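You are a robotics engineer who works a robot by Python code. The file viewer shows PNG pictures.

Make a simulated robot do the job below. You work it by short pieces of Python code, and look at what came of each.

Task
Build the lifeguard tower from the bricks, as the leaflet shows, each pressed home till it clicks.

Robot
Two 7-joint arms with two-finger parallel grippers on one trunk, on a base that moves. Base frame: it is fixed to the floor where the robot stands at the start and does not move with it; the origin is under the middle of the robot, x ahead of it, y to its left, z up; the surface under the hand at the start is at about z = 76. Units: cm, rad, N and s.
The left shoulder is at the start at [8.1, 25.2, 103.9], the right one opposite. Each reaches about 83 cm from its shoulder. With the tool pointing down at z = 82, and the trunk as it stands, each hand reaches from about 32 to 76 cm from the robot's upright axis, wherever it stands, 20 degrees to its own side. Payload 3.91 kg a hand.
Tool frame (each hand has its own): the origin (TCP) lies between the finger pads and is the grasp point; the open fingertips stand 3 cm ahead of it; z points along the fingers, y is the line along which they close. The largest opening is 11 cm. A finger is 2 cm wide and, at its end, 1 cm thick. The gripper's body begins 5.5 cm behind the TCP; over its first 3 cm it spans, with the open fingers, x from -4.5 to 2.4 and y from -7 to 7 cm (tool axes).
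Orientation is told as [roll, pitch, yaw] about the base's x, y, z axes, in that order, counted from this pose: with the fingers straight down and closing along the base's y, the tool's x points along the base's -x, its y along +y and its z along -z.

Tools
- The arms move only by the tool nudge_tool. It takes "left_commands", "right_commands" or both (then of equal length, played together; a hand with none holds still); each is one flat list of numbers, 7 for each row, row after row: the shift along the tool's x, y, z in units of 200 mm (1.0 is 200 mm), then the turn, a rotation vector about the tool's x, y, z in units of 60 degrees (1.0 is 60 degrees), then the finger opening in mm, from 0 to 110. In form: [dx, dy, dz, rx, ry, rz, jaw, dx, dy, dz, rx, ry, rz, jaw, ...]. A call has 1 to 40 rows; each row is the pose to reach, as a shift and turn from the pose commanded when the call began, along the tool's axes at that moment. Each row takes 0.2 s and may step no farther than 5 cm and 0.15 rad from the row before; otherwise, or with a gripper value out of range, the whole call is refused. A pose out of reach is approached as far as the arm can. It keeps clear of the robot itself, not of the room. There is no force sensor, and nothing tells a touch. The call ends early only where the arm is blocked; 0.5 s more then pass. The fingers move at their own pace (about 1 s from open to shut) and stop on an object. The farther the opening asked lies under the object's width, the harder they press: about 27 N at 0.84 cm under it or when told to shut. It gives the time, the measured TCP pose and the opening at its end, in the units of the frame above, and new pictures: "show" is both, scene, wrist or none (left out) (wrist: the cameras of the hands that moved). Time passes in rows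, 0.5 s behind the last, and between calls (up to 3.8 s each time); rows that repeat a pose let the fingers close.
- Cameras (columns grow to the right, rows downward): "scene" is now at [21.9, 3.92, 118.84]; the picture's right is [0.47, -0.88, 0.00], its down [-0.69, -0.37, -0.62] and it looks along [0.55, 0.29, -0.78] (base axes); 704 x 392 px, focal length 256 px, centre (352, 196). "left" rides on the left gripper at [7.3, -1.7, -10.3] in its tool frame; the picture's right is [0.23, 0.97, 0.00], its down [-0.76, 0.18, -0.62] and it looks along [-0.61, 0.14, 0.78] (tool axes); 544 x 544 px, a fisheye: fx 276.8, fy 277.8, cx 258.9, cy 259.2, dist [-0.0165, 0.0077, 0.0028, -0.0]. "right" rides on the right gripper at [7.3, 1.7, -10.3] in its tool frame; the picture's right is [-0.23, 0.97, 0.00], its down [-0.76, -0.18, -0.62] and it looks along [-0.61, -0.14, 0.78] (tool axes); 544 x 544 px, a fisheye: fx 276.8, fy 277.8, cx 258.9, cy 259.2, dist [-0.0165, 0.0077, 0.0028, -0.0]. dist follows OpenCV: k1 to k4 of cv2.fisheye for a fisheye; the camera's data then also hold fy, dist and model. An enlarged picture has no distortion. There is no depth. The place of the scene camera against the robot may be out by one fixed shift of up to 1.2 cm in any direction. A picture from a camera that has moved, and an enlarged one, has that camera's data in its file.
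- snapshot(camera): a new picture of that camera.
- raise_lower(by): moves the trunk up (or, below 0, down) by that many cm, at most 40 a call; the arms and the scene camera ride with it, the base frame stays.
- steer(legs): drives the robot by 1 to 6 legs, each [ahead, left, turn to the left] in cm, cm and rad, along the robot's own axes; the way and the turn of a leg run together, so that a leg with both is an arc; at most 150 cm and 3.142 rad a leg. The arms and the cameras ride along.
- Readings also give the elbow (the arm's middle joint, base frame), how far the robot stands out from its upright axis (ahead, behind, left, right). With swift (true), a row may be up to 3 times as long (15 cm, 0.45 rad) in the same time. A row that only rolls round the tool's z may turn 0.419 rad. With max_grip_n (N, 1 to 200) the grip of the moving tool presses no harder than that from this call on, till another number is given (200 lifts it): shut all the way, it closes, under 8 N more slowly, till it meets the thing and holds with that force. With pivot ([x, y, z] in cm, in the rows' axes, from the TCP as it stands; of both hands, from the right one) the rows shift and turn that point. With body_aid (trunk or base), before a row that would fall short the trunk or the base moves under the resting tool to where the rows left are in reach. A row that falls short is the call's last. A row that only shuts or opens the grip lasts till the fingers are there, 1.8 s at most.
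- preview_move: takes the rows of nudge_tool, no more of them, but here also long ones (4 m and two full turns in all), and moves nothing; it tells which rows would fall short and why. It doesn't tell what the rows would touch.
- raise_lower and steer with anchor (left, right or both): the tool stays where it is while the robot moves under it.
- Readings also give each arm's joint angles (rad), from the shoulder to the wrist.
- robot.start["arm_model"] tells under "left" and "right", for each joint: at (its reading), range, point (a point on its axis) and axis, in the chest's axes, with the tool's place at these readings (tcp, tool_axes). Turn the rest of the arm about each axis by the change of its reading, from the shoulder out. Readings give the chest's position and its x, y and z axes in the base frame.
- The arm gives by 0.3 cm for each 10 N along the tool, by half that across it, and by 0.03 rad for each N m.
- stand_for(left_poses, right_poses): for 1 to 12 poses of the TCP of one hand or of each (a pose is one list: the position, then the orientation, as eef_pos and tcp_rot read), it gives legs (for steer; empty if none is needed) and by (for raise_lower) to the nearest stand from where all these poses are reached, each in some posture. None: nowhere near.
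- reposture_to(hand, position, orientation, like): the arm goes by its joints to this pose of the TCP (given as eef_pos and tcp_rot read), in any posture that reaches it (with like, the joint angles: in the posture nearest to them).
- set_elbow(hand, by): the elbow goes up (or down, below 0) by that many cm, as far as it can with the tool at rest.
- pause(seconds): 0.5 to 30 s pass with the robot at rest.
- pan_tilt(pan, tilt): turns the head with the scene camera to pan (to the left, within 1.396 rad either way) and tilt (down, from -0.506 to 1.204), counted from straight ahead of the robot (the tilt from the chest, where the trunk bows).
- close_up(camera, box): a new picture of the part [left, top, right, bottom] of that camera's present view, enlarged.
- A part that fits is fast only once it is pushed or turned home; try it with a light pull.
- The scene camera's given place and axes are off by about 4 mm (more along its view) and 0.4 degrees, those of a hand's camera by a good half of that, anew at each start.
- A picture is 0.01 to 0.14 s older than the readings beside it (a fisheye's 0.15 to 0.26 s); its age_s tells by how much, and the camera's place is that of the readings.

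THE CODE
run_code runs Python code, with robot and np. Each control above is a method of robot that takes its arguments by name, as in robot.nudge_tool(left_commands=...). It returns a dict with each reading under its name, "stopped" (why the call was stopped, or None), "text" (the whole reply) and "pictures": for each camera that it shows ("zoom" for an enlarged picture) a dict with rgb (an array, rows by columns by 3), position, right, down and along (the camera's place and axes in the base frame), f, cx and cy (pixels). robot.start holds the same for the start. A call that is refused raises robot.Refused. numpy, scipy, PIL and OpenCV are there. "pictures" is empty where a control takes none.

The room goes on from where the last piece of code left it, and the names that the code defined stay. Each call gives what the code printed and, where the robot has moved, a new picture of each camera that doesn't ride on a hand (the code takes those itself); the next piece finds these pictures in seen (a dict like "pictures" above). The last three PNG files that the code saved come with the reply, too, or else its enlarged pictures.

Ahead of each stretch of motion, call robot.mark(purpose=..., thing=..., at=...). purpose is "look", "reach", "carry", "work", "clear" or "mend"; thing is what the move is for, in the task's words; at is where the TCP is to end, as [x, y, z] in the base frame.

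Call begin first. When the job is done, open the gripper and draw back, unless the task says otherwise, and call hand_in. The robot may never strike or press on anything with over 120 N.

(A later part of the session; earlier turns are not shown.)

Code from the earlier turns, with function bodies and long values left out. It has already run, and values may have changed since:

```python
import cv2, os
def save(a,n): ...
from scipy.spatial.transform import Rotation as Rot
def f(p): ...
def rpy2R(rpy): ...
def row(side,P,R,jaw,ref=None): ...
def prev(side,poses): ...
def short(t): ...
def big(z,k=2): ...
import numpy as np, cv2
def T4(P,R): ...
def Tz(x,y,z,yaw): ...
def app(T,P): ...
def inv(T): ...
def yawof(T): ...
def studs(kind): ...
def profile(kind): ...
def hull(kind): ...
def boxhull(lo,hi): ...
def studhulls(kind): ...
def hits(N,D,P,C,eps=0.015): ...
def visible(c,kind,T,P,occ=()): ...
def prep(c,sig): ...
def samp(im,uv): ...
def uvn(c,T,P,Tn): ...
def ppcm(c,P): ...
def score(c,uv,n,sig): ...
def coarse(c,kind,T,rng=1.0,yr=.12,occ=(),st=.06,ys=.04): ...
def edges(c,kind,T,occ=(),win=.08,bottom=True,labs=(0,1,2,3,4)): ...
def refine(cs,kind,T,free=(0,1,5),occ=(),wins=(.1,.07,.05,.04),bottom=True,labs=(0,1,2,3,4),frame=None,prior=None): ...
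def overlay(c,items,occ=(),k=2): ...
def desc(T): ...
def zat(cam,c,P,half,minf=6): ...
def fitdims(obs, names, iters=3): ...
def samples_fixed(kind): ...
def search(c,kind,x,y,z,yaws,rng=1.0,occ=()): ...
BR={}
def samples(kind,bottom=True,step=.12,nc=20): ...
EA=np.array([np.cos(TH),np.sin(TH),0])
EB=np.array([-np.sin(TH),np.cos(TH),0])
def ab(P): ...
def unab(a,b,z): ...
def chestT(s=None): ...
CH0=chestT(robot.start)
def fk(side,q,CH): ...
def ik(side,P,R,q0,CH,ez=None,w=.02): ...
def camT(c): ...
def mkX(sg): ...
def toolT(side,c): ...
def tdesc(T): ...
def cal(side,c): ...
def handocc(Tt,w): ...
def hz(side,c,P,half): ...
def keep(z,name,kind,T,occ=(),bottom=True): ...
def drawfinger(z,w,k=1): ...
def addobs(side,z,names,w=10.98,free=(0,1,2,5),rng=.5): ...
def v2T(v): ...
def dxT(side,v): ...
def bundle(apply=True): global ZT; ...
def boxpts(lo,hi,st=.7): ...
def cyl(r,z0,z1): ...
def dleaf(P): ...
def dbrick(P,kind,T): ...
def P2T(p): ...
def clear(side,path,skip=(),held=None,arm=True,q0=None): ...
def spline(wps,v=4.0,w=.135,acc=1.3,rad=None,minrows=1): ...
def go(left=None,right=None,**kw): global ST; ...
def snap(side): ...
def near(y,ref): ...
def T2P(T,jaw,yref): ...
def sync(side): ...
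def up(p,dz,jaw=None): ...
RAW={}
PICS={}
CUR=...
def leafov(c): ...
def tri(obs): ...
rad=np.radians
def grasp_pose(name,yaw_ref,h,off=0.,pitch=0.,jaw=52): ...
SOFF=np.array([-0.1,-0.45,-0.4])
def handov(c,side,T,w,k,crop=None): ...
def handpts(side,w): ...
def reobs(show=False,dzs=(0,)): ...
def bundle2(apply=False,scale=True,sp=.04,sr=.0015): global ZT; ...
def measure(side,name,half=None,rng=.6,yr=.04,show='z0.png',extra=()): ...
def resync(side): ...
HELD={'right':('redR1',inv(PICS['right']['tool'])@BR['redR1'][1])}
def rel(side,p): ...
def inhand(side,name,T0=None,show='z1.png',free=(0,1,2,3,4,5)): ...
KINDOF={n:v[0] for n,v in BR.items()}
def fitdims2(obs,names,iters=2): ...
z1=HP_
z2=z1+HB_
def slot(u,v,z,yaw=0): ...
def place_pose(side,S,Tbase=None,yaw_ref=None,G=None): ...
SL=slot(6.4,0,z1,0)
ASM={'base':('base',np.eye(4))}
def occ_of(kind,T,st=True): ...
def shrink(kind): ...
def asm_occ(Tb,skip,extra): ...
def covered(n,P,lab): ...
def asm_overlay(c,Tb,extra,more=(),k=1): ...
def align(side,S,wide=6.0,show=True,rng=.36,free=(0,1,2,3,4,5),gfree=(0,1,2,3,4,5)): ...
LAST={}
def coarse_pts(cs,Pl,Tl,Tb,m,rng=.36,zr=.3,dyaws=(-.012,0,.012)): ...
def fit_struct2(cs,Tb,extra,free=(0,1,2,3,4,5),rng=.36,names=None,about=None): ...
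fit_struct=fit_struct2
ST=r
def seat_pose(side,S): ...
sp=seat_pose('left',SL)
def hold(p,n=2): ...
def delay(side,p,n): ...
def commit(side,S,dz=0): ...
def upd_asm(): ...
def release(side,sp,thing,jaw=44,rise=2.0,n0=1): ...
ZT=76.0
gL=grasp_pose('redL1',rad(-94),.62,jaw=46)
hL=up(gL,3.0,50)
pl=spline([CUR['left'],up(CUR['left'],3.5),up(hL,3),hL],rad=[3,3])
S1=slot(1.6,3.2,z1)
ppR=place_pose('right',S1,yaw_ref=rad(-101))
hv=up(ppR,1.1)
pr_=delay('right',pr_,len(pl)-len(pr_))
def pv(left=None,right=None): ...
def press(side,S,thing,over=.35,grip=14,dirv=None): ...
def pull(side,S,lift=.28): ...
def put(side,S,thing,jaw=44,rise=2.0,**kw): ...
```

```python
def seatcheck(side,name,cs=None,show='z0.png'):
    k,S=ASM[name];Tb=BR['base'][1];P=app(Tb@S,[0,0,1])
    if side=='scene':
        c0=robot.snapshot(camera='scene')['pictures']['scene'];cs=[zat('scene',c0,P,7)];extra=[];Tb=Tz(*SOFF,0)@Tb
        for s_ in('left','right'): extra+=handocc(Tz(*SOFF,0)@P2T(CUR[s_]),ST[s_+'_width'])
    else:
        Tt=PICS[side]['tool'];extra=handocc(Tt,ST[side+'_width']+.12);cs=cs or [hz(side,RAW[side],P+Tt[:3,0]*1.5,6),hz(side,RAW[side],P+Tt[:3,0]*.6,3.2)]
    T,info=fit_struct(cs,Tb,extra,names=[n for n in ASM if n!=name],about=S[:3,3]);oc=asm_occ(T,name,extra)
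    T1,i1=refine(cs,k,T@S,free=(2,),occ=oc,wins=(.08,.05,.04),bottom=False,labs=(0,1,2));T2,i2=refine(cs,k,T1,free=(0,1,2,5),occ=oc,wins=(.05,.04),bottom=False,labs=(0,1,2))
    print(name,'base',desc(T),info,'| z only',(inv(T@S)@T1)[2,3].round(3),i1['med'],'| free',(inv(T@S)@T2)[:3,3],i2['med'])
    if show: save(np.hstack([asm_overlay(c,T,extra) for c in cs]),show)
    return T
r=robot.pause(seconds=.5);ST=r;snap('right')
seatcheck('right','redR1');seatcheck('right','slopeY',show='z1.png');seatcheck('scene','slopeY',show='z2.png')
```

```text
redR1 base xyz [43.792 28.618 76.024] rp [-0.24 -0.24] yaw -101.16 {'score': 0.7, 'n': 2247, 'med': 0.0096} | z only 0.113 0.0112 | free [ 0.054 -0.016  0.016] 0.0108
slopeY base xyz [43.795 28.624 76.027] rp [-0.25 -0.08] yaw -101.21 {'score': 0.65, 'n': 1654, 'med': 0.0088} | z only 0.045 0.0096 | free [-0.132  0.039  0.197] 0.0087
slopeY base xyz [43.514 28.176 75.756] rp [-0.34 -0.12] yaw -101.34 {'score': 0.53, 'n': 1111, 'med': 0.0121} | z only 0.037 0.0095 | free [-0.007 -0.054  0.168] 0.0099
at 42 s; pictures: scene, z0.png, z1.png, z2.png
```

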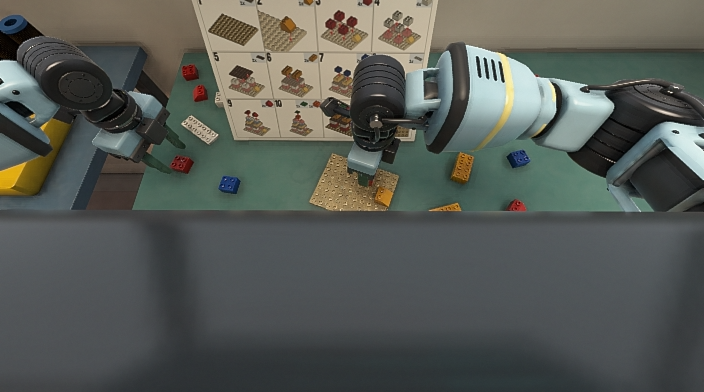

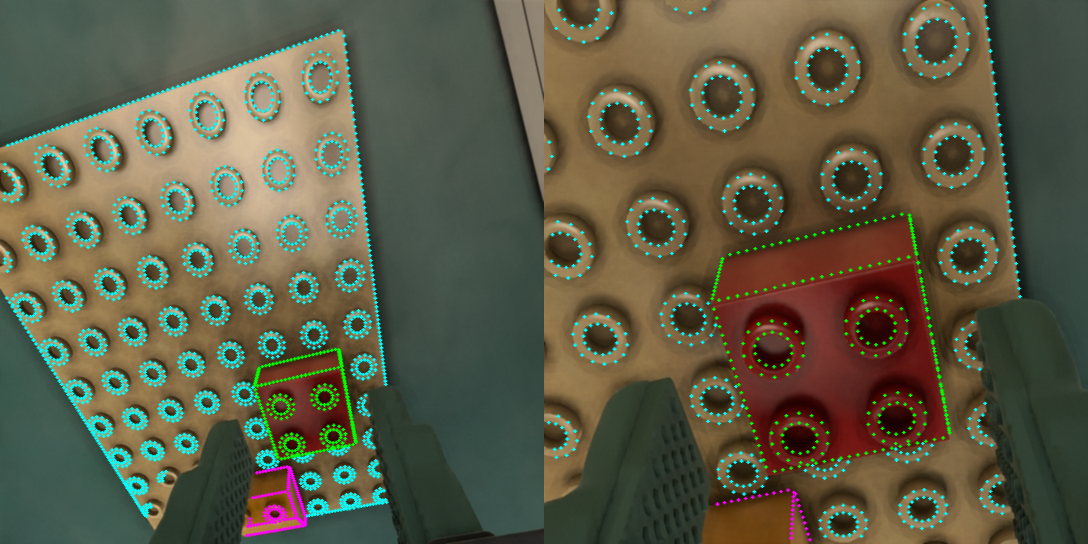

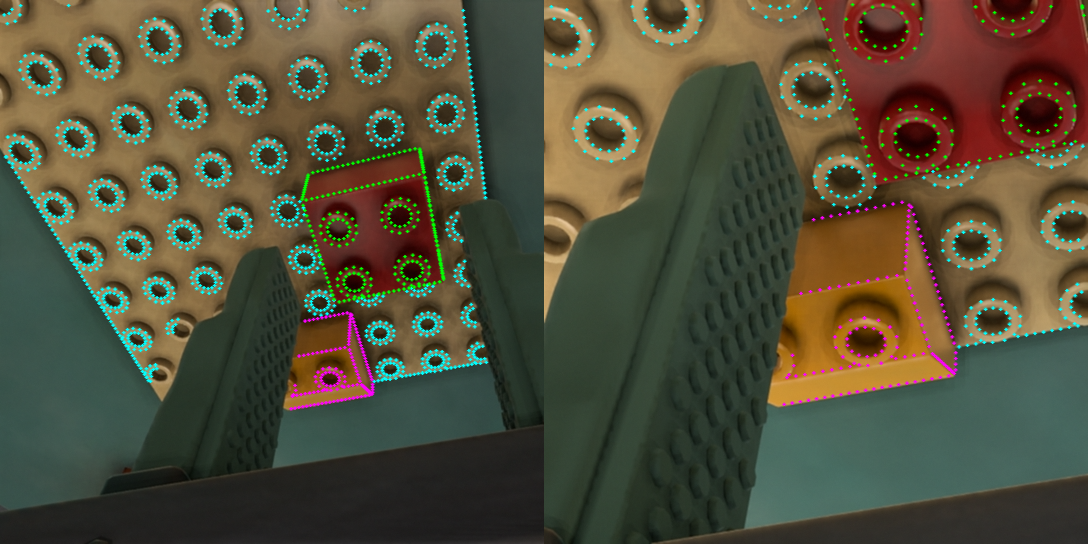

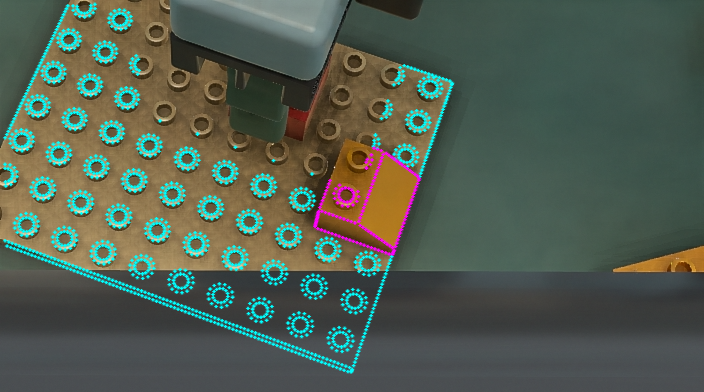

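```python
def pick(side,name,thing,yaw_ref,h=.62,off=0,pitch=0,jaw=46,via=None,force=7):
    g0=grasp_pose(name,yaw_ref,h,off,pitch,jaw);G0=inv(P2T(g0))@BR[name][1];g=rel(side,g0)
    robot.mark(purpose='reach',thing=thing,at=[float(x) for x in g[:3]])
    d=np.linalg.norm(g[:2]-CUR[side][:2])
    p=spline([CUR[side]]+([via(g)] if via else ([up(g,min(2.0,.7*(CUR[side][2]-g[2])))] if d>.4 else []))+[g],v=1.5,acc=.5,minrows=4,rad=[1.2])
    cl=clear(side,p,skip=[name],arm=False)[0];print('clearance',cl)
    go(**{side:np.vstack([p,g,up(g,0,0)])},max_grip_n=force);w=ST[side+'_width']
    G,z=inhand(side,name,G0)
    if np.linalg.norm(G[:3,3]-G0[:3,3])<.45 and w>2.8: BR.pop(name);print('HELD');return True
    print('!! grasp doubtful');return False
snap('left');measure('left','redL1');pick('left','redL1','red brick',rad(-94))
CHlow={0:Tz(4.84,22.22,0,.169)@CH0}
def chest_at(dz):
    pit=rad(33.6-.68*dz);return Tz(4.84,22.22,0,.169)@T4([6.5-.18*dz,.1,105.02+.96*dz],Rot.from_euler('y',pit).as_matrix())
qR=np.array(ST['right_joint angles']);qL=np.array(ST['left_joint angles'])
def opts(side,name,yaws,pitches,dzs=(0,-5),h=.62):
    for yw in yaws:
        for pt in pitches:
            g=grasp_pose(name,rad(yw),h,pitch=rad(pt),jaw=44);T=P2T(g);o=[]
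            for dz in dzs:
                q0=(qR if side=='right' else qL).copy();best=None
                for j7 in(-2,0,2):
                    q0[6]=j7;q0[3]=1;q,e=ik(side,T[:3,3],T[:3,:3],q0,chest_at(dz),102)
                    if best is None or e<best[1]-.01: best=(q,e)
                q,e=best;pts=fk(side,q,chest_at(dz))[2];o.append((q[3:].round(2).tolist(),round(e,1),round(dleaf(np.linspace(pts[5],pts[3],14)).min()-5.5,1)))
            print(name,round(np.degrees(g[5])),pt,clear(side,[g],skip=[name],arm=False)[0],o)
opts('right','redR2',(-52,-142,38),(0,-12,12,-20,20));opts('left','redL2',(27,-63),(0,-15,-25))
```

```text
redL1 xyz [42.833 67.409 75.916] rp [0. 0.] yaw -3.83 score 0.74 360 0.0083 moved [-0.01  0.03  0.07]
clearance {}
t=44.7 left at [42.579 67.307 79.664] rpy [  0.07  -0.02 -93.91] off [-0.178 -0.098  0.03 ] [-0.02 -0.07  0.  ] w=3.13 q=[1.442, 1.173, -1.292, 1.857, 1.276, -1.37, -1.126] elb=[15.1, 79.65, 105.75]
in hand redL1 pos [ 0.073 -0.027  3.622] world xyz [42.561 67.38  76.043] rp [ 0.23 -0.13] yaw -3.63 score 0.65 305 0.0061
HELD
redR2 -52 0 {'whiteR2': (1.3, (0, 'finger'))} [([0.47, -1.42, 1.45, -2.16], np.float64(0.0), np.float64(24.8)), ([0.64, -1.14, 1.42, -2.1], np.float64(0.0), np.float64(25.3))]
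redR2 -52 -12 {'whiteR2': (1.2, (0, 'finger'))} [([0.89, -1.73, 1.39, -1.85], np.float64(0.0), np.float64(22.0)), ([0.98, -1.54, 1.37, -1.82], np.float64(0.0), np.float64(22.0))]
redR2 -52 12 {'whiteR2': (1.3, (0, 'finger'))} [([0.19, -2.21, 1.64, -2.37], np.float64(2.0), np.float64(25.1)), ([0.18, -2.25, 1.74, -2.37], np.float64(1.3), np.float64(24.7))]
redR2 -52 -20 {'whiteR2': (1.1, (0, 'finger'))} [([1.05, -1.89, 1.37, -1.7], np.float64(0.0), np.float64(19.4)), ([1.13, -1.72, 1.36, -1.67], np.float64(0.0), np.float64(19.4))]
redR2 -52 20 {'whiteR2': (1.3, (0, 'finger')), 'wall': (3.2, (0, 'wrist'))} [([0.19, -1.97, 1.67, -2.37], np.float64(3.7), np.float64(26.3)), ([0.18, -2.17, 1.78, -2.37], np.float64(3.0), np.float64(25.8))]
redR2 -142 0 {'wall': (2.7, (0, 'cam')), 'whiteR2': (3.0, (0, 'finger'))} [([0.47, -1.42, 1.45, -0.59], np.float64(0.0), np.float64(24.8)), ([0.64, -1.14, 1.42, -0.53], np.float64(0.0), np.float64(25.3))]
redR2 -142 -12 {'wall': (-0.0, (0, 'cam')), 'whiteR2': (3.0, (0, 'finger'))} [([0.19, -2.1, 1.62, -0.69], np.float64(1.9), np.float64(20.4)), ([0.18, -2.21, 1.73, -0.71], np.float64(1.1), np.float64(20.2))]
redR2 -142 12 {'whiteR2': (2.5, (0, 'finger'))} [([0.86, -1.44, 1.26, -0.45], np.float64(0.0), np.float64(28.2)), ([0.95, -1.24, 1.24, -0.43], np.float64(0.0), np.float64(28.2))]
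redR2 -142 -20 {'wall': (-1.6, (0, 'cam')), 'whiteR2': (3.0, (0, 'finger'))} [([0.19, -2.1, 1.67, -0.67], np.float64(3.5), np.float64(18.9)), ([0.19, -2.18, 1.77, -0.7], np.float64(2.7), np.float64(18.6))]
redR2 -142 20 {'whiteR2': (2.2, (0, 'finger'))} [([1.01, -1.39, 1.11, -0.44], np.float64(0.0), np.float64(29.6)), ([1.09, -1.22, 1.09, -0.42], np.float64(0.0), np.float64(29.6))]
redR2 38 0 {'whiteR2': (3.0, (0, 'finger'))} [([0.47, -1.42, 1.45, 2.56], np.float64(0.0), np.float64(24.8)), ([0.64, -1.14, 1.42, 2.61], np.float64(0.0), np.float64(25.3))]
redR2 38 -12 {'whiteR2': (2.5, (0, 'finger'))} [([0.86, -1.44, 1.26, 2.69], np.float64(0.0), np.float64(28.2)), ([0.95, -1.24, 1.24, 2.71], np.float64(0.0), np.float64(28.2))]
redR2 38 12 {'wall': (2.6, (0, 'wrist')), 'whiteR2': (3.0, (0, 'finger'))} [([0.19, -2.16, 1.63, 2.45], np.float64(1.8), np.float64(20.5)), ([0.18, -2.31, 1.74, 2.42], np.float64(1.1), np.float64(20.2))]
redR2 38 -20 {'whiteR2': (2.2, (0, 'finger'))} [([1.01, -1.39, 1.1, 2.7], np.float64(0.0), np.float64(29.6)), ([1.09, -1.22, 1.09, 2.72], np.float64(0.0), np.float64(29.6))]
redR2 38 20 {'wall': (-0.4, (0, 'wrist')), 'whiteR2': (3.0, (0, 'finger'))} [([0.19, -2.17, 1.68, 2.47], np.float64(3.4), np.float64(18.9)), ([0.19, -2.24, 1.78, 2.44], np.float64(2.7), np.float64(18.6))]
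redL2 27 0 {'whiteL2': (2.5, (0, 'finger')), 'wall': (3.2, (0, 'wrist'))} [([0.19, 0.92, -1.49, 0.11], np.float64(1.6), np.float64(6.6)), ([0.18, 0.4, -1.62, 0.06], np.float64(0.8), np.float64(6.4))]
redL2 27 -15 {'whiteL2': (2.6, (0, 'finger'))} [([0.85, 1.5, -1.21, 0.5], np.float64(0.0), np.float64(7.5)), ([0.94, 1.69, -1.19, 0.54], np.float64(0.0), np.float64(7.5))]
redL2 27 -25 {'whiteL2': (2.6, (0, 'finger'))} [([1.12, 1.32, -1.06, 0.72], np.float64(0.0), np.float64(6.4)), ([1.2, 1.47, -1.05, 0.75], np.float64(0.0), np.float64(6.4))]
redL2 -63 0 {'wall': (1.7, (0, 'body')), 'slopeL': (2.7, (0, 'finger'))} [([0.19, 1.29, -1.46, -1.45], np.float64(1.6), np.float64(6.6)), ([0.18, 0.61, -1.61, -1.49], np.float64(0.8), np.float64(6.4))]
redL2 -63 -15 {'wall': (2.3, (0, 'body')), 'slopeL': (2.9, (0, 'finger'))} [([0.19, 1.75, -1.43, -1.55], np.float64(1.7), np.float64(11.1)), ([0.18, 0.73, -1.61, -1.57], np.float64(0.9), np.float64(10.8))]
redL2 -63 -25 {'wall': (2.8, (0, 'body')), 'slopeL': (2.9, (0, 'finger'))} [([0.19, 1.81, -1.43, -1.62], np.float64(2.0), np.float64(13.6)), ([0.18, 1.24, -1.58, -1.6], np.float64(1.2), np.float64(13.3))]
at 45 s; pictures: scene, z0.png, z1.png
```

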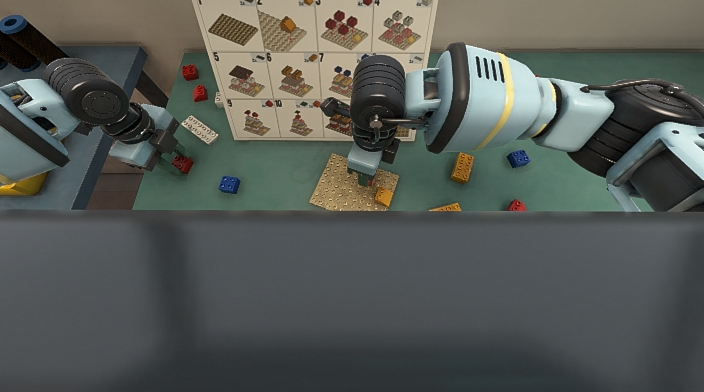

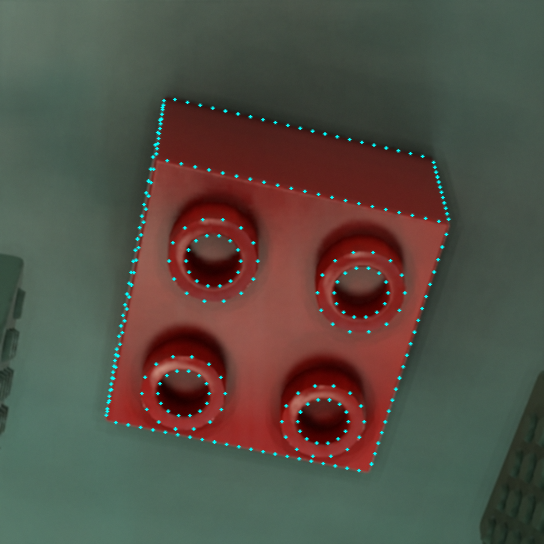

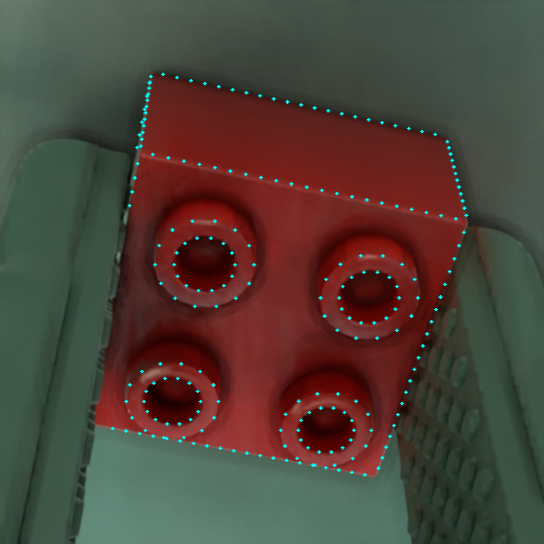

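```python
S2=slot(-4.8,3.2,z1);ppL=place_pose('left',S2,yaw_ref=rad(-101));hv=up(ppL,1.4)
pl=spline([CUR['left'],up(CUR['left'],4.5),up(hv,3.5),hv],rad=[3,2.5])
gR=grasp_pose('redR2',rad(-142),.6,pitch=rad(10),jaw=46);hR=up(gR,3.0,50);wR=up(hR,3.5);wR[:3]+=-6*EA+2*EB
pr_=spline([CUR['right'],up(CUR['right'],4.5),np.r_[unab(55,0,87.5),0,rad(3),rad(-115),50],wR],rad=[3,8])
n=max(len(pl),len(pr_));pl=delay('left',pl,n-len(pl))
print(len(pl),len(pr_),clear('left',pl,held=('b22',HELD['left'][1],3.15)),clear('right',pr_));print([round(float(np.linalg.norm(a[:3]-b[:3])),1) for a,b in zip(pl,pr_)])
assert pv(pl,pr_)
robot.mark(purpose='carry',thing='red brick',at=[float(x) for x in ppL[:3]])
r=go(left=pl,right=pr_,max_grip_n=14)
robot.mark(purpose='reach',thing='red brick at the back right',at=[float(x) for x in gR[:3]])
r=robot.raise_lower(by=-12,anchor='both');ST=r;print(r['text'])
for s_ in('left','right'): print(s_,tdesc(snap(s_)['tool']),CUR[s_])
```

```text
16 16 ({'base': (1.0, (15, 'brick')), 'blueL': (2.7, (6, 'brick')), 'redR1': (3.2, (14, 'brick'))}, array([ 1.81,  0.32, -1.69,  1.76,  1.32, -1.43, -0.47])) ({'redR1': (1.3, (0, 'finger')), 'slopeY': (2.6, (0, 'finger')), 'base': (3.1, (0, 'finger'))}, array([ 1.42,  0.78, -0.69,  1.17, -2.07,  1.58, -0.35]))
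[41.2, 41.7, 44.3, 47.5, 48.5, 48.5, 48.4, 48.2, 48.0, 47.7, 47.6, 47.5, 47.6, 48.1, 49.7, 50.4]
preview: every row is in reach
t=48.4 left at [47.838 32.431 81.782] rpy [  -0.16    0.1  -101.14] off [-0.035 -0.188  0.121] [0.13 0.13 0.19] w=3.08 q=[1.59, 0.318, -1.433, 1.756, 1.15, -1.639, -0.538] elb=[34.94, 60.67, 99.84]
t=48.4 right at [ 72.826 -10.865  86.51 ] rpy [   0.01   10.14 -142.15] off [-0.192 -0.006  0.282] [ 0.08 -0.11 -0.18] w=4.99 q=[1.688, 0.911, -1.23, 1.171, -1.742, 1.37, -0.272] elb=[40.77, -22.17, 106.77]
clock: 50.9
left_eef_pos: [47.92, 32.58, 81.75]
left_tcp_rot: [0.001, 0.001, -1.767]
left_width: 3.08
left_joint angles: [1.841, 0.3, -1.251, 1.906, 1.33, -1.873, -0.415]
left_elbow: [38.57, 60.86, 92.37]
right_eef_pos: [72.87, -10.92, 86.54]
right_tcp_rot: [0.003, 0.176, -2.478]
right_width: 4.99
right_joint angles: [1.965, 0.986, -1.138, 1.323, -1.716, 1.618, -0.199]
right_elbow: [41.9, -23.66, 99.21]
trunk travel left (down, up): [-28.0, 23.4]
robot x, y, heading: [4.83, 22.22, 0.172]
stands out: [69.2, 31.8, 38.7, 58.6]
chest position: [11.54, 23.37, 103.3]
chest axes: [[0.8119, 0.137, -0.5675], [-0.1664, 0.9861, 0.0], [0.5596, 0.0944, 0.8234]]
head pan, tilt: [0.0, 1.199]
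left [47.862 32.442 81.82 ] rpy [  -0.03    0.07 -101.12] [47.873 32.62  81.662  0.     0.    -1.769  0.   ]
right [ 72.792 -10.958  86.647] rpy [   0.1    10.15 -142.04] [ 73.018 -10.859  86.228   0.      0.175  -2.478  50.   ]
at 51 s; pictures: scene
```

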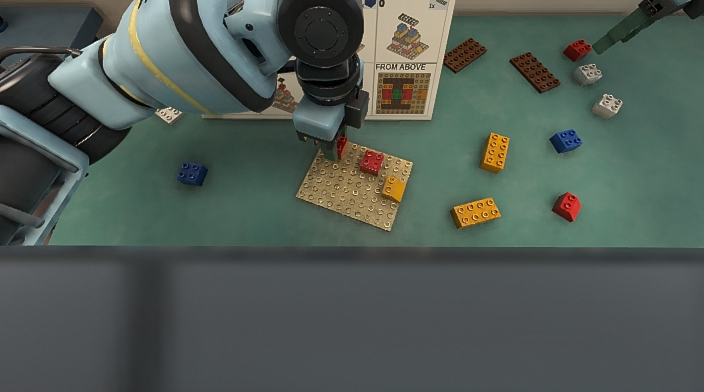

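```python
CUR['right'][:3]+=[-.12,-.05,.3];CUR['left'][:3]+=[-.05,-.13,.08]
r=robot.pause(seconds=.5);ST=r;snap('left');snap('right')
seatcheck('scene','redR1',show='z1.png')
T,E=align('left',S2)
assert np.hypot(*E[:2,3])<.5
put('left',S2,'red brick',over=.55,grip=16)
```

```text
redR1 base xyz [43.584 28.196 75.767] rp [-0.28 -0.17] yaw -101.37 {'score': 0.67, 'n': 1579, 'med': 0.0109} | z only 0.104 0.0111 | free [-0.01   0.031  0.046] 0.0109
in hand redL1 pos [ 0.062 -0.031  3.638] world xyz [47.85  32.514 78.142] rp [0.25 0.16] yaw -10.97 score 0.61 303 0.0065
base xyz [43.795 28.42  75.989] rp [ 0.24 -0.04] yaw -100.93 {'score': 0.65, 'n': 912, 'med': 0.0068}
>> brick minus slot (slot axes): [0.013 0.015 1.503] tilt/yaw [ 0.28  0.41 -0.04]
t=53.6 left at [47.711 32.599 80.233] rpy [   0.17    0.1  -101.09] off [-0.106  0.096  0.544] [ 0.06 -0.18  0.2 ] w=3.06 q=[1.927, 0.332, -1.384, 1.902, 1.377, -1.744, -0.4] elb=[38.7, 61.68, 94.35]
in hand redL1 pos [ 0.053 -0.029  3.635] world xyz [47.704 32.66  76.598] rp [ 0.01 -0.08] yaw -10.83 score 0.66 282 0.0075
base xyz [43.666 28.592 75.967] rp [0.21 0.04] yaw -100.97 {'score': 0.67, 'n': 889, 'med': 0.0072}
>> brick minus slot (slot axes): [ 0.038 -0.008 -0.024] tilt/yaw [-0.03  0.14  0.14]
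SEATED
t=54.7 left at [47.69  32.516 80.492] rpy [  -0.13    0.19 -101.19] off [-0.127  0.013 -0.027] [0.21 0.09 0.1 ] w=3.06 q=[1.93, 0.33, -1.381, 1.906, 1.382, -1.751, -0.396] elb=[38.76, 61.7, 94.67]
in hand redL1 pos [ 0.053 -0.029  3.638] world xyz [47.666 32.587 76.855] rp [0.14 0.24] yaw -10.95 score 0.66 282 0.0068
base xyz [43.621 28.525 76.233] rp [-0.07  0.15] yaw -101.04 {'score': 0.6, 'n': 824, 'med': 0.0072}
>> brick minus slot (slot axes): [ 0.037 -0.009 -0.027] tilt/yaw [-0.01  0.17  0.09]
pull: hand rose 0.26 gap grew -0.003 FAST
t=56.4 left at [47.711 32.679 82.235] rpy [   0.08    0.14 -101.21] off [-0.106  0.176 -0.004] [ 0.12 -0.1   0.08] w=4.38 q=[2.005, 0.337, -1.412, 1.909, 1.45, -1.719, -0.382] elb=[39.17, 61.9, 97.2]
at 56 s; pictures: scene, z1.png, z0.png
```

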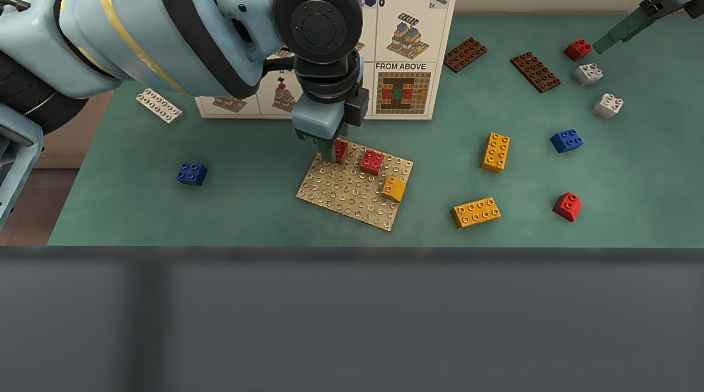

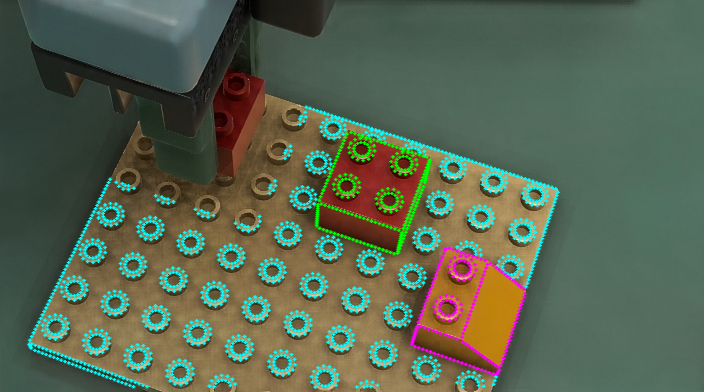

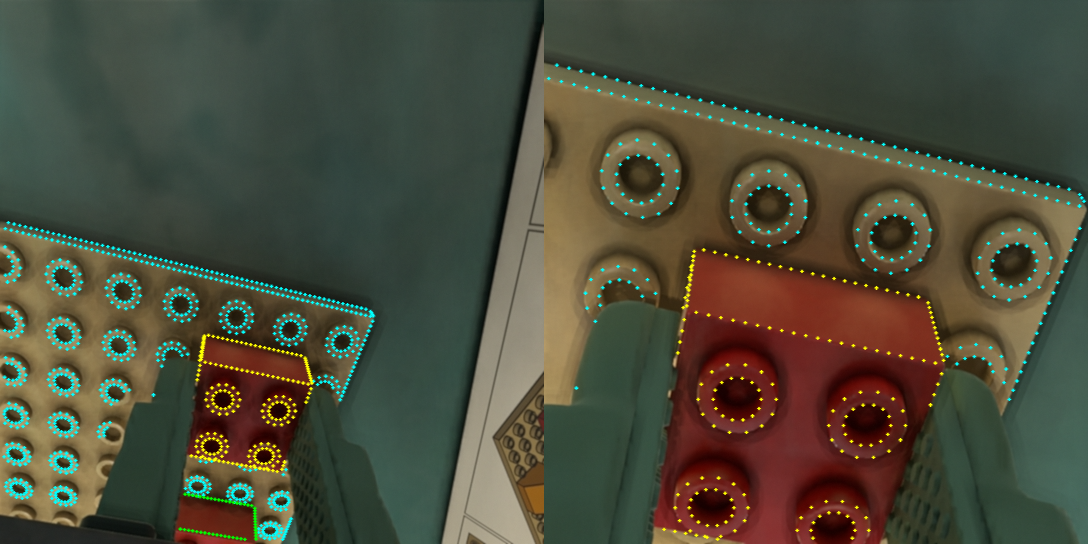

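```python
def hover_of(g,d=3.0,jaw=50):
    h=np.array(g,float);h[2]+=d;h[6]=jaw;return h
gL=grasp_pose('redL2',rad(27),.6,pitch=rad(-15),jaw=46);hL=hover_of(gL)
pl=spline([CUR['left'],up(CUR['left'],4),np.r_[unab(53,52,88),0,rad(-5),rad(-35),50],up(hL,3)+np.r_[-3*EA,0,0,0,0],hL],rad=[3,12,3])
pr_=spline([CUR['right'],up(hR,1.5),hR],v=2,acc=.6,rad=[3]);pr_=delay('right',pr_,6)
print(len(pl),clear('left',pl,skip=['redL2']),clear('right',pr_,skip=['redR2']))
assert pv(pl,pr_)
```

```text
22 ({'redL1': (1.2, (0, 'finger')), 'whiteL2': (2.8, (21, 'finger')), 'base': (3.1, (0, 'finger'))}, array([ 1.95,  0.66, -1.08,  0.92,  1.09, -1.5 ,  0.47])) ({'whiteR2': (3.2, (13, 'finger'))}, array([ 2.02,  0.78, -1.23,  0.87, -1.73,  1.51, -0.44]))
preview: every row is in reach
at 56 s; pictures: scene
```

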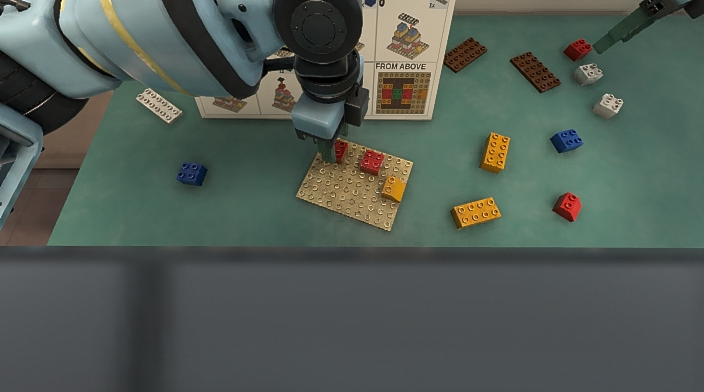

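```python
robot.mark(purpose='reach',thing='red bricks',at=[float(x) for x in gR[:3]])
r=go(left=hold(pl),right=hold(pr_))
measure('right','redR2',show='z0.png');measure('left','redL2',show='z1.png')
for n in('slopeY','redR1','redL1'): seatcheck('scene',n,show='z2.png')
```

```text
t=61.3 left at [67.846 76.305 82.726] rpy [  0.03 -14.98  26.59] off [-0.145  0.178 -0.03 ] [0.02 0.03 0.08] w=4.98 q=[2.047, 0.693, -1.316, 0.902, 1.264, -1.414, 0.494] elb=[32.9, 72.07, 99.29]
t=61.3 right at [ 79.212 -11.921  82.507] rpy [   0.13   10.13 -142.07] off [-0.061 -0.124 -0.221] [-0.02 -0.19 -0.12] w=4.99 q=[1.99, 0.773, -1.166, 0.874, -1.777, 1.532, -0.435] elb=[46.21, -17.68, 98.37]
redR2 xyz [ 80.277 -11.699  75.753] rp [0. 0.] yaw -51.83 score 0.64 317 0.0096 moved [ 0.59 -0.22 -0.25]
redL2 xyz [68.81  76.471 75.876] rp [0. 0.] yaw 26.54 score 0.78 350 0.0053 moved [ 0.12 -0.   -0.12]
slopeY base xyz [43.608 28.205 75.762] rp [-0.27 -0.14] yaw -101.42 {'score': 0.64, 'n': 2218, 'med': 0.0119} | z only 0.032 0.0099 | free [-0.004 -0.01   0.06 ] 0.0095
redR1 base xyz [43.604 28.206 75.77 ] rp [-0.31 -0.05] yaw -101.40 {'score': 0.65, 'n': 2190, 'med': 0.0107} | z only 0.102 0.01 | free [-0.008  0.005  0.091] 0.009
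redL1 base xyz [43.592 28.206 75.791] rp [-0.26 -0.18] yaw -101.42 {'score': 0.64, 'n': 1685, 'med': 0.0113} | z only 0.008 0.0125 | free [-0.008  0.052 -0.078] 0.0099
at 61 s; pictures: scene, z0.png, z1.png, z2.png
```

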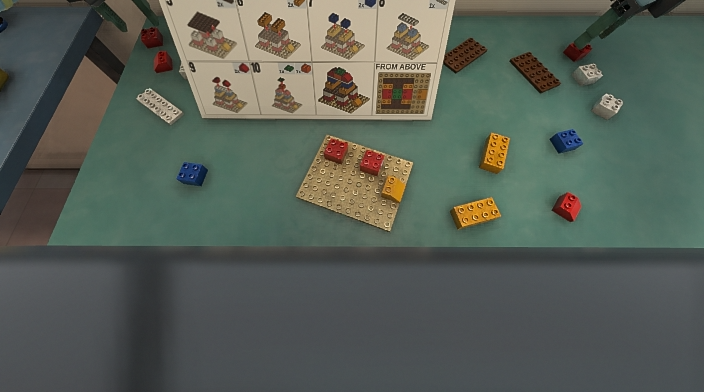

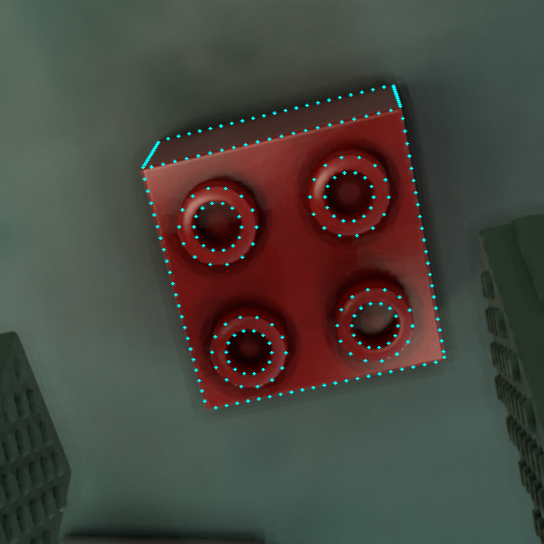

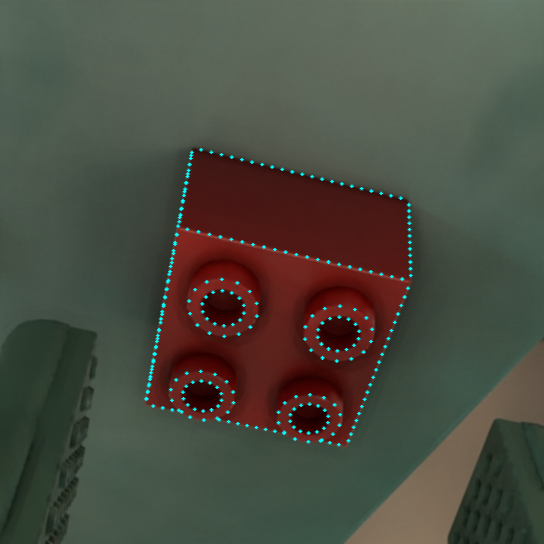

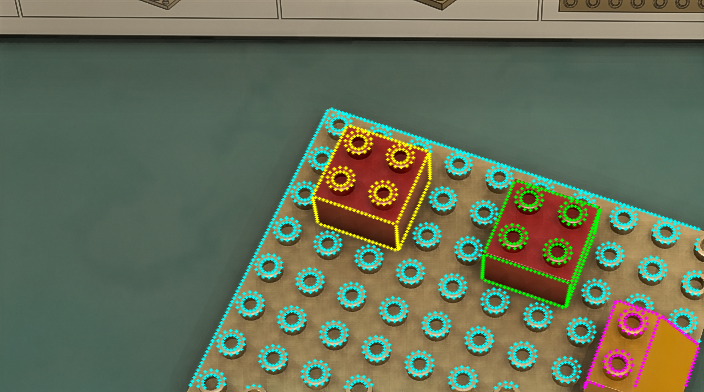

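```python
okR=pick('right','redR2','red brick',rad(-142),h=.6,off=.1,pitch=rad(10))
os.rename('z1.png','z0.png')
okL=pick('left','redL2','red brick',rad(27),h=.6,off=-.15,pitch=rad(-15))
```

```text
clearance {'whiteR2': (3.1, (4, 'finger'))}
t=64.0 right at [ 79.996 -11.772  79.999] rpy [   0.      9.95 -142.11] off [-0.011  0.063  0.297] [-0.03  0.04 -0.38] w=3.12 q=[1.955, 0.731, -1.171, 0.791, -1.784, 1.475, -0.48] elb=[46.56, -16.87, 97.36]
in hand redR2 pos [-0.288 -0.006  3.813] world xyz [ 80.288 -11.537  76.193] rp [-0.55 -0.02] yaw -51.98 score 0.71 290 0.0083
HELD
clearance {'whiteL2': (2.2, (2, 'finger'))}
t=66.7 left at [68.182 76.163 79.679] rpy [ -0.09 -15.02  26.76] off [-0.211  0.15   0.016] [-0.07 -0.06  0.27] w=3.12 q=[1.998, 0.667, -1.311, 0.859, 1.248, -1.36, 0.482] elb=[33.57, 71.13, 97.92]
in hand redL2 pos [ 0.411 -0.008  3.722] world xyz [68.695 76.406 75.978] rp [0.24 0.02] yaw 26.95 score 0.67 288 0.0038
HELD
at 67 s; pictures: scene, z0.png, z1.png
```

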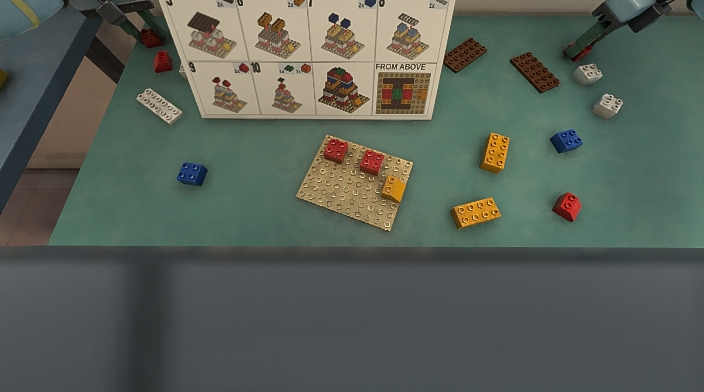

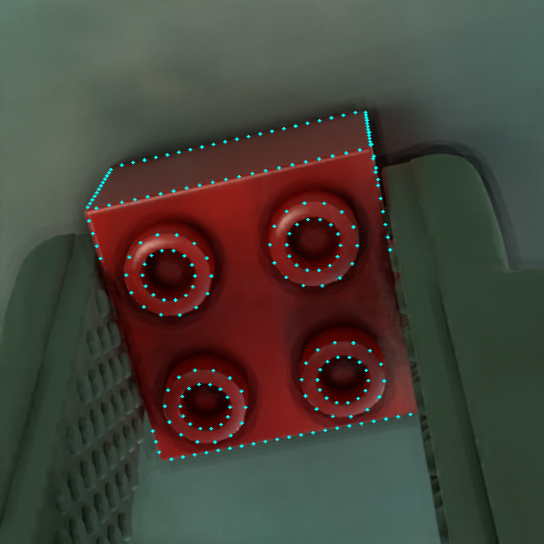

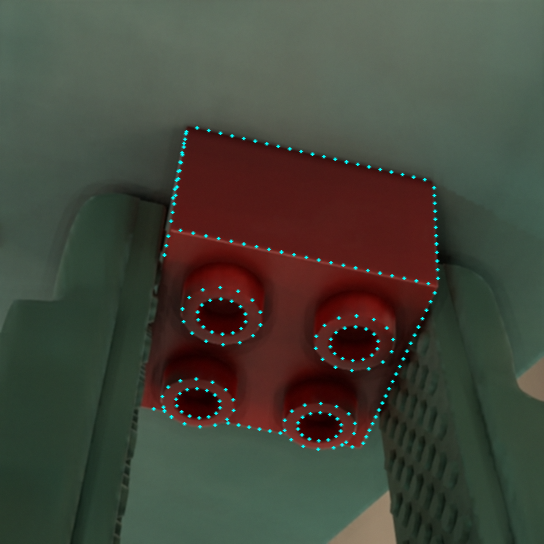

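```python
def pressdir(side):
    t=rpy2R(CUR[side][3:6])[:,2];d=np.array([0,0,-1.]);return (d+(d@t)*t)/2
def H(side): return (KINDOF[HELD[side][0]],HELD[side][1],3.15)
S3=slot(1.6,-3.2,z1);ppR=place_pose('right',S3,yaw_ref=rad(-101));hv=up(ppR,1.15)
pr_=spline([CUR['right'],up(CUR['right'],5),up(hv,4.5),hv],rad=[3,2.5])
wL=np.r_[unab(52,50,85),0,rad(-15),rad(0),0]
pl=spline([CUR['left'],up(CUR['left'],5),np.r_[unab(60,61,85.5),0,rad(-15),rad(12),0],wL],rad=[3,8])
print(len(pl),len(pr_),clear('left',pl,held=H('left')),clear('right',pr_,held=H('right')))
assert pv(pl,pr_)
robot.mark(purpose='carry',thing='red brick',at=[float(x) for x in ppR[:3]])
r=go(left=hold(pl),right=hold(pr_),max_grip_n=14)
T,E=align('right',S3)
```

```text
13 19 ({'slopeL': (2.9, (3, 'brick')), 'whiteL2': (3.0, (0, 'finger')), 'blueL': (3.0, (12, 'brick'))}, array([ 1.78,  1.21, -1.08,  2.35,  1.35, -1.59,  0.92])) ({'base': (0.7, (18, 'brick')), 'slopeY': (1.6, (17, 'brick')), 'redR1': (2.1, (18, 'finger')), 'whiteR2': (3.3, (0, 'brick'))}, array([ 2.02,  0.37, -1.49,  2.24, -1.78,  1.54,  0.65]))
preview: every row is in reach
t=71.0 left at [42.586 58.284 85.023] rpy [  0.13 -15.06  -0.06] off [-0.043  0.088  0.023] [ 0.13 -0.06 -0.02] w=3.11 q=[1.979, 1.246, -1.3, 2.351, 1.374, -1.518, 0.923] elb=[16.68, 80.65, 100.18]
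t=71.0 right at [40.152 27.337 81.575] rpy [  -0.02   10.2  -101.43] off [ 0.045  0.141 -0.02 ] [ 0.2  -0.02 -0.24] w=3.12 q=[1.892, 0.349, -1.375, 2.239, -1.831, 1.665, 0.621] elb=[49.4, -4.34, 93.39]
in hand redR2 pos [-0.229  0.001  3.757] world xyz [40.239 27.768 77.837] rp [0.11 0.05] yaw -11.15 score 0.66 297 0.0054
base xyz [43.816 28.72  75.946] rp [-0.27 -0.05] yaw -101.27 {'score': 0.6, 'n': 1886, 'med': 0.0119}
>> brick minus slot (slot axes): [ 0.035 -0.131  1.234] tilt/yaw [ 0.15 -0.21  0.12]
at 71 s; pictures: scene, z0.png
```

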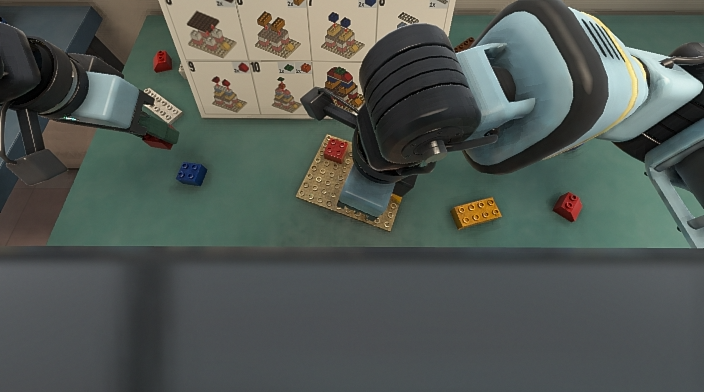

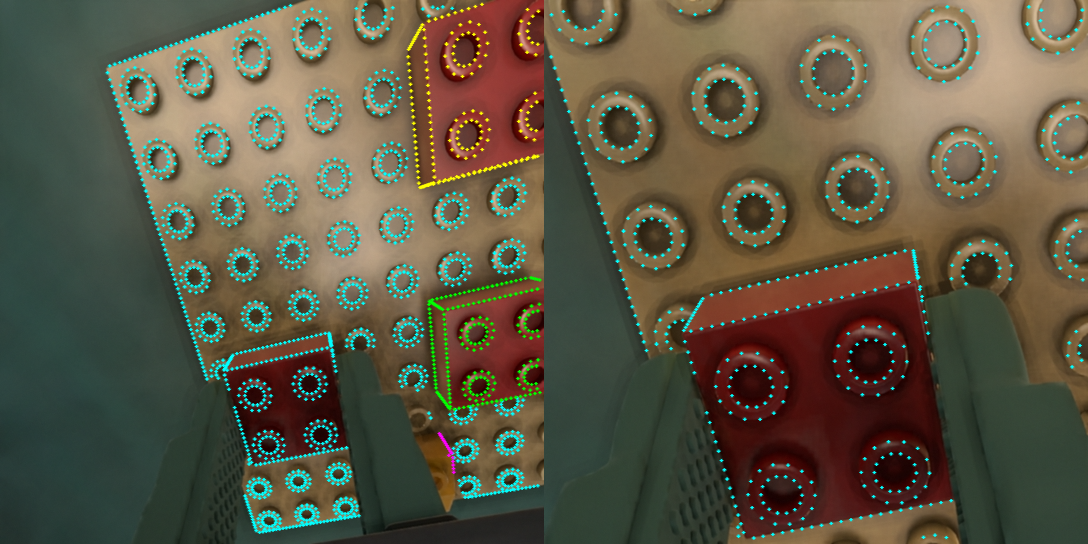

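```python
put('right',S3,'red brick',over=.58,grip=16,dirv=pressdir('right'))
```

```text
t=73.3 right at [40.3   27.348 80.451] rpy [   0.12   10.42 -101.49] off [0.054 0.096 0.662] [ 0.39 -0.2  -0.22] w=3.07 q=[1.869, 0.356, -1.396, 2.232, -1.868, 1.649, 0.609] elb=[49.44, -4.87, 92.5]
in hand redR2 pos [-0.243 -0.003  3.757] world xyz [40.391 27.779 76.712] rp [-0.05  0.  ] yaw -11.28 score 0.67 284 0.0065
base xyz [43.844 28.729 76.076] rp [-0.25  0.  ] yaw -101.37 {'score': 0.63, 'n': 1831, 'med': 0.0128}
>> brick minus slot (slot axes): [ 0.013 -0.    -0.018] tilt/yaw [-0.05 -0.25  0.09]
SEATED
t=74.4 right at [40.386 27.293 80.575] rpy [  -0.08   10.12 -101.46] off [ 0.151  0.089 -0.065] [ 0.13  0.05 -0.14] w=3.07 q=[1.873, 0.354, -1.391, 2.232, -1.859, 1.653, 0.611] elb=[49.45, -4.4, 92.59]
in hand redR2 pos [-0.242 -0.003  3.754] world xyz [40.462 27.707 76.836] rp [-0.37  0.19] yaw -11.20 score 0.68 284 0.0066
base xyz [43.908 28.66  76.185] rp [-0.42 -0.28] yaw -101.30 {'score': 0.6, 'n': 1797, 'med': 0.013}
>> brick minus slot (slot axes): [ 0.013  0.003 -0.02 ] tilt/yaw [-0.09 -0.23  0.1 ]
pull: hand rose 0.12 gap grew -0.002 FAST
t=76.0 right at [40.236 27.252 82.183] rpy [   0.13    9.97 -101.35] off [ 0.001  0.048 -0.177] [-0.06 -0.12 -0.07] w=4.36 q=[1.902, 0.344, -1.356, 2.234, -1.81, 1.681, 0.621] elb=[49.73, -4.17, 93.86]
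at 76 s; pictures: scene, z0.png
```

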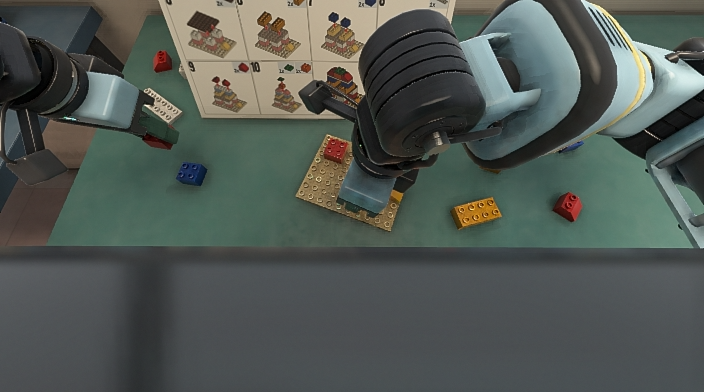

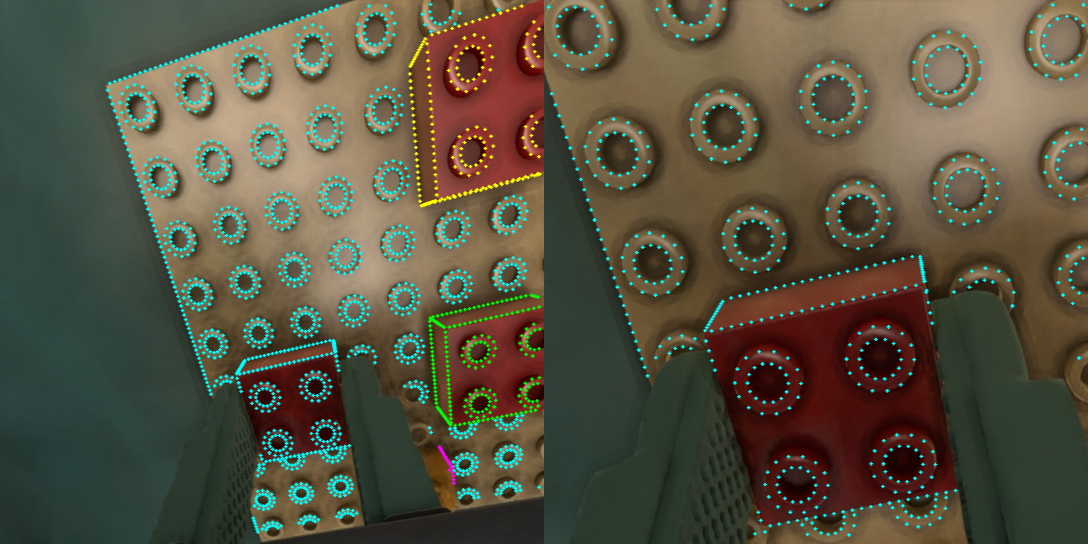

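```python
def tip_pose(side,u,v,ztop,yaw,jaw=6):
    P=app(BR['base'][1],[u,v,ztop]);return np.r_[P[:2],P[2]+3,0,0,near(yawof(BR['base'][1])+yaw,CUR[side][5]),jaw]
def tap_rows(start,t,over=.65,h=1.0):
    a=spline([start,up(start,max(0.01,t[2]+h+.4-start[2])),up(t,h+.4),up(t,.45)],v=2.5,acc=.8,rad=[1,1])
    return np.vstack([a]+[up(t,d) for d in(.15,-.12,-.4,-over,-over,-over)])
t1=tip_pose('right',5.7,0,z2+.43,0);t2=tip_pose('right',1.6,3.2,z2+.43,0)
p=tap_rows(CUR['right'],t1);print(p.round(2)[:, [0,1,2,6]]);
robot.mark(purpose='work',thing='yellow slope brick',at=[float(x) for x in t1[:3]])
r=go(right=p)
p=tap_rows(CUR['right'],t2)
robot.mark(purpose='work',thing='red brick',at=[float(x) for x in t2[:3]])
r=go(right=p)
save(big(hz('right',RAW['right'],t2[:3]-[0,0,3],5)),'z0.png')
```

```text
[[40.25 27.19 82.82 43.84]
 [40.68 26.49 83.39 37.43]
 [41.57 25.04 83.39 24.14]
 [42.42 23.68 83.38 11.59]
 [42.79 23.08 82.8   6.07]
 [42.79 23.07 82.44  6.  ]
 [42.79 23.07 82.14  6.  ]
 [42.79 23.07 81.87  6.  ]
 [42.79 23.07 81.59  6.  ]
 [42.79 23.07 81.34  6.  ]
 [42.79 23.07 81.34  6.  ]
 [42.79 23.07 81.34  6.  ]]
t=78.5 right at [42.881 23.057 81.918] rpy [  -0.1     0.19 -101.34] off [ 0.089 -0.014  0.578] [ 0.21  0.06 -0.04] w=0.75 q=[2.0, 0.422, -1.429, 2.175, -1.667, 1.714, 0.527] elb=[49.91, -6.67, 96.54]
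t=81.0 right at [46.819 26.469 82.036] rpy [   0.1     0.09 -101.29] off [0.086 0.004 0.696] [ 0.07 -0.11  0.01] w=0.75 q=[2.012, 0.339, -1.429, 1.976, -1.684, 1.709, 0.412] elb=[50.46, -4.16, 97.19]
at 81 s; pictures: scene, z0.png
```

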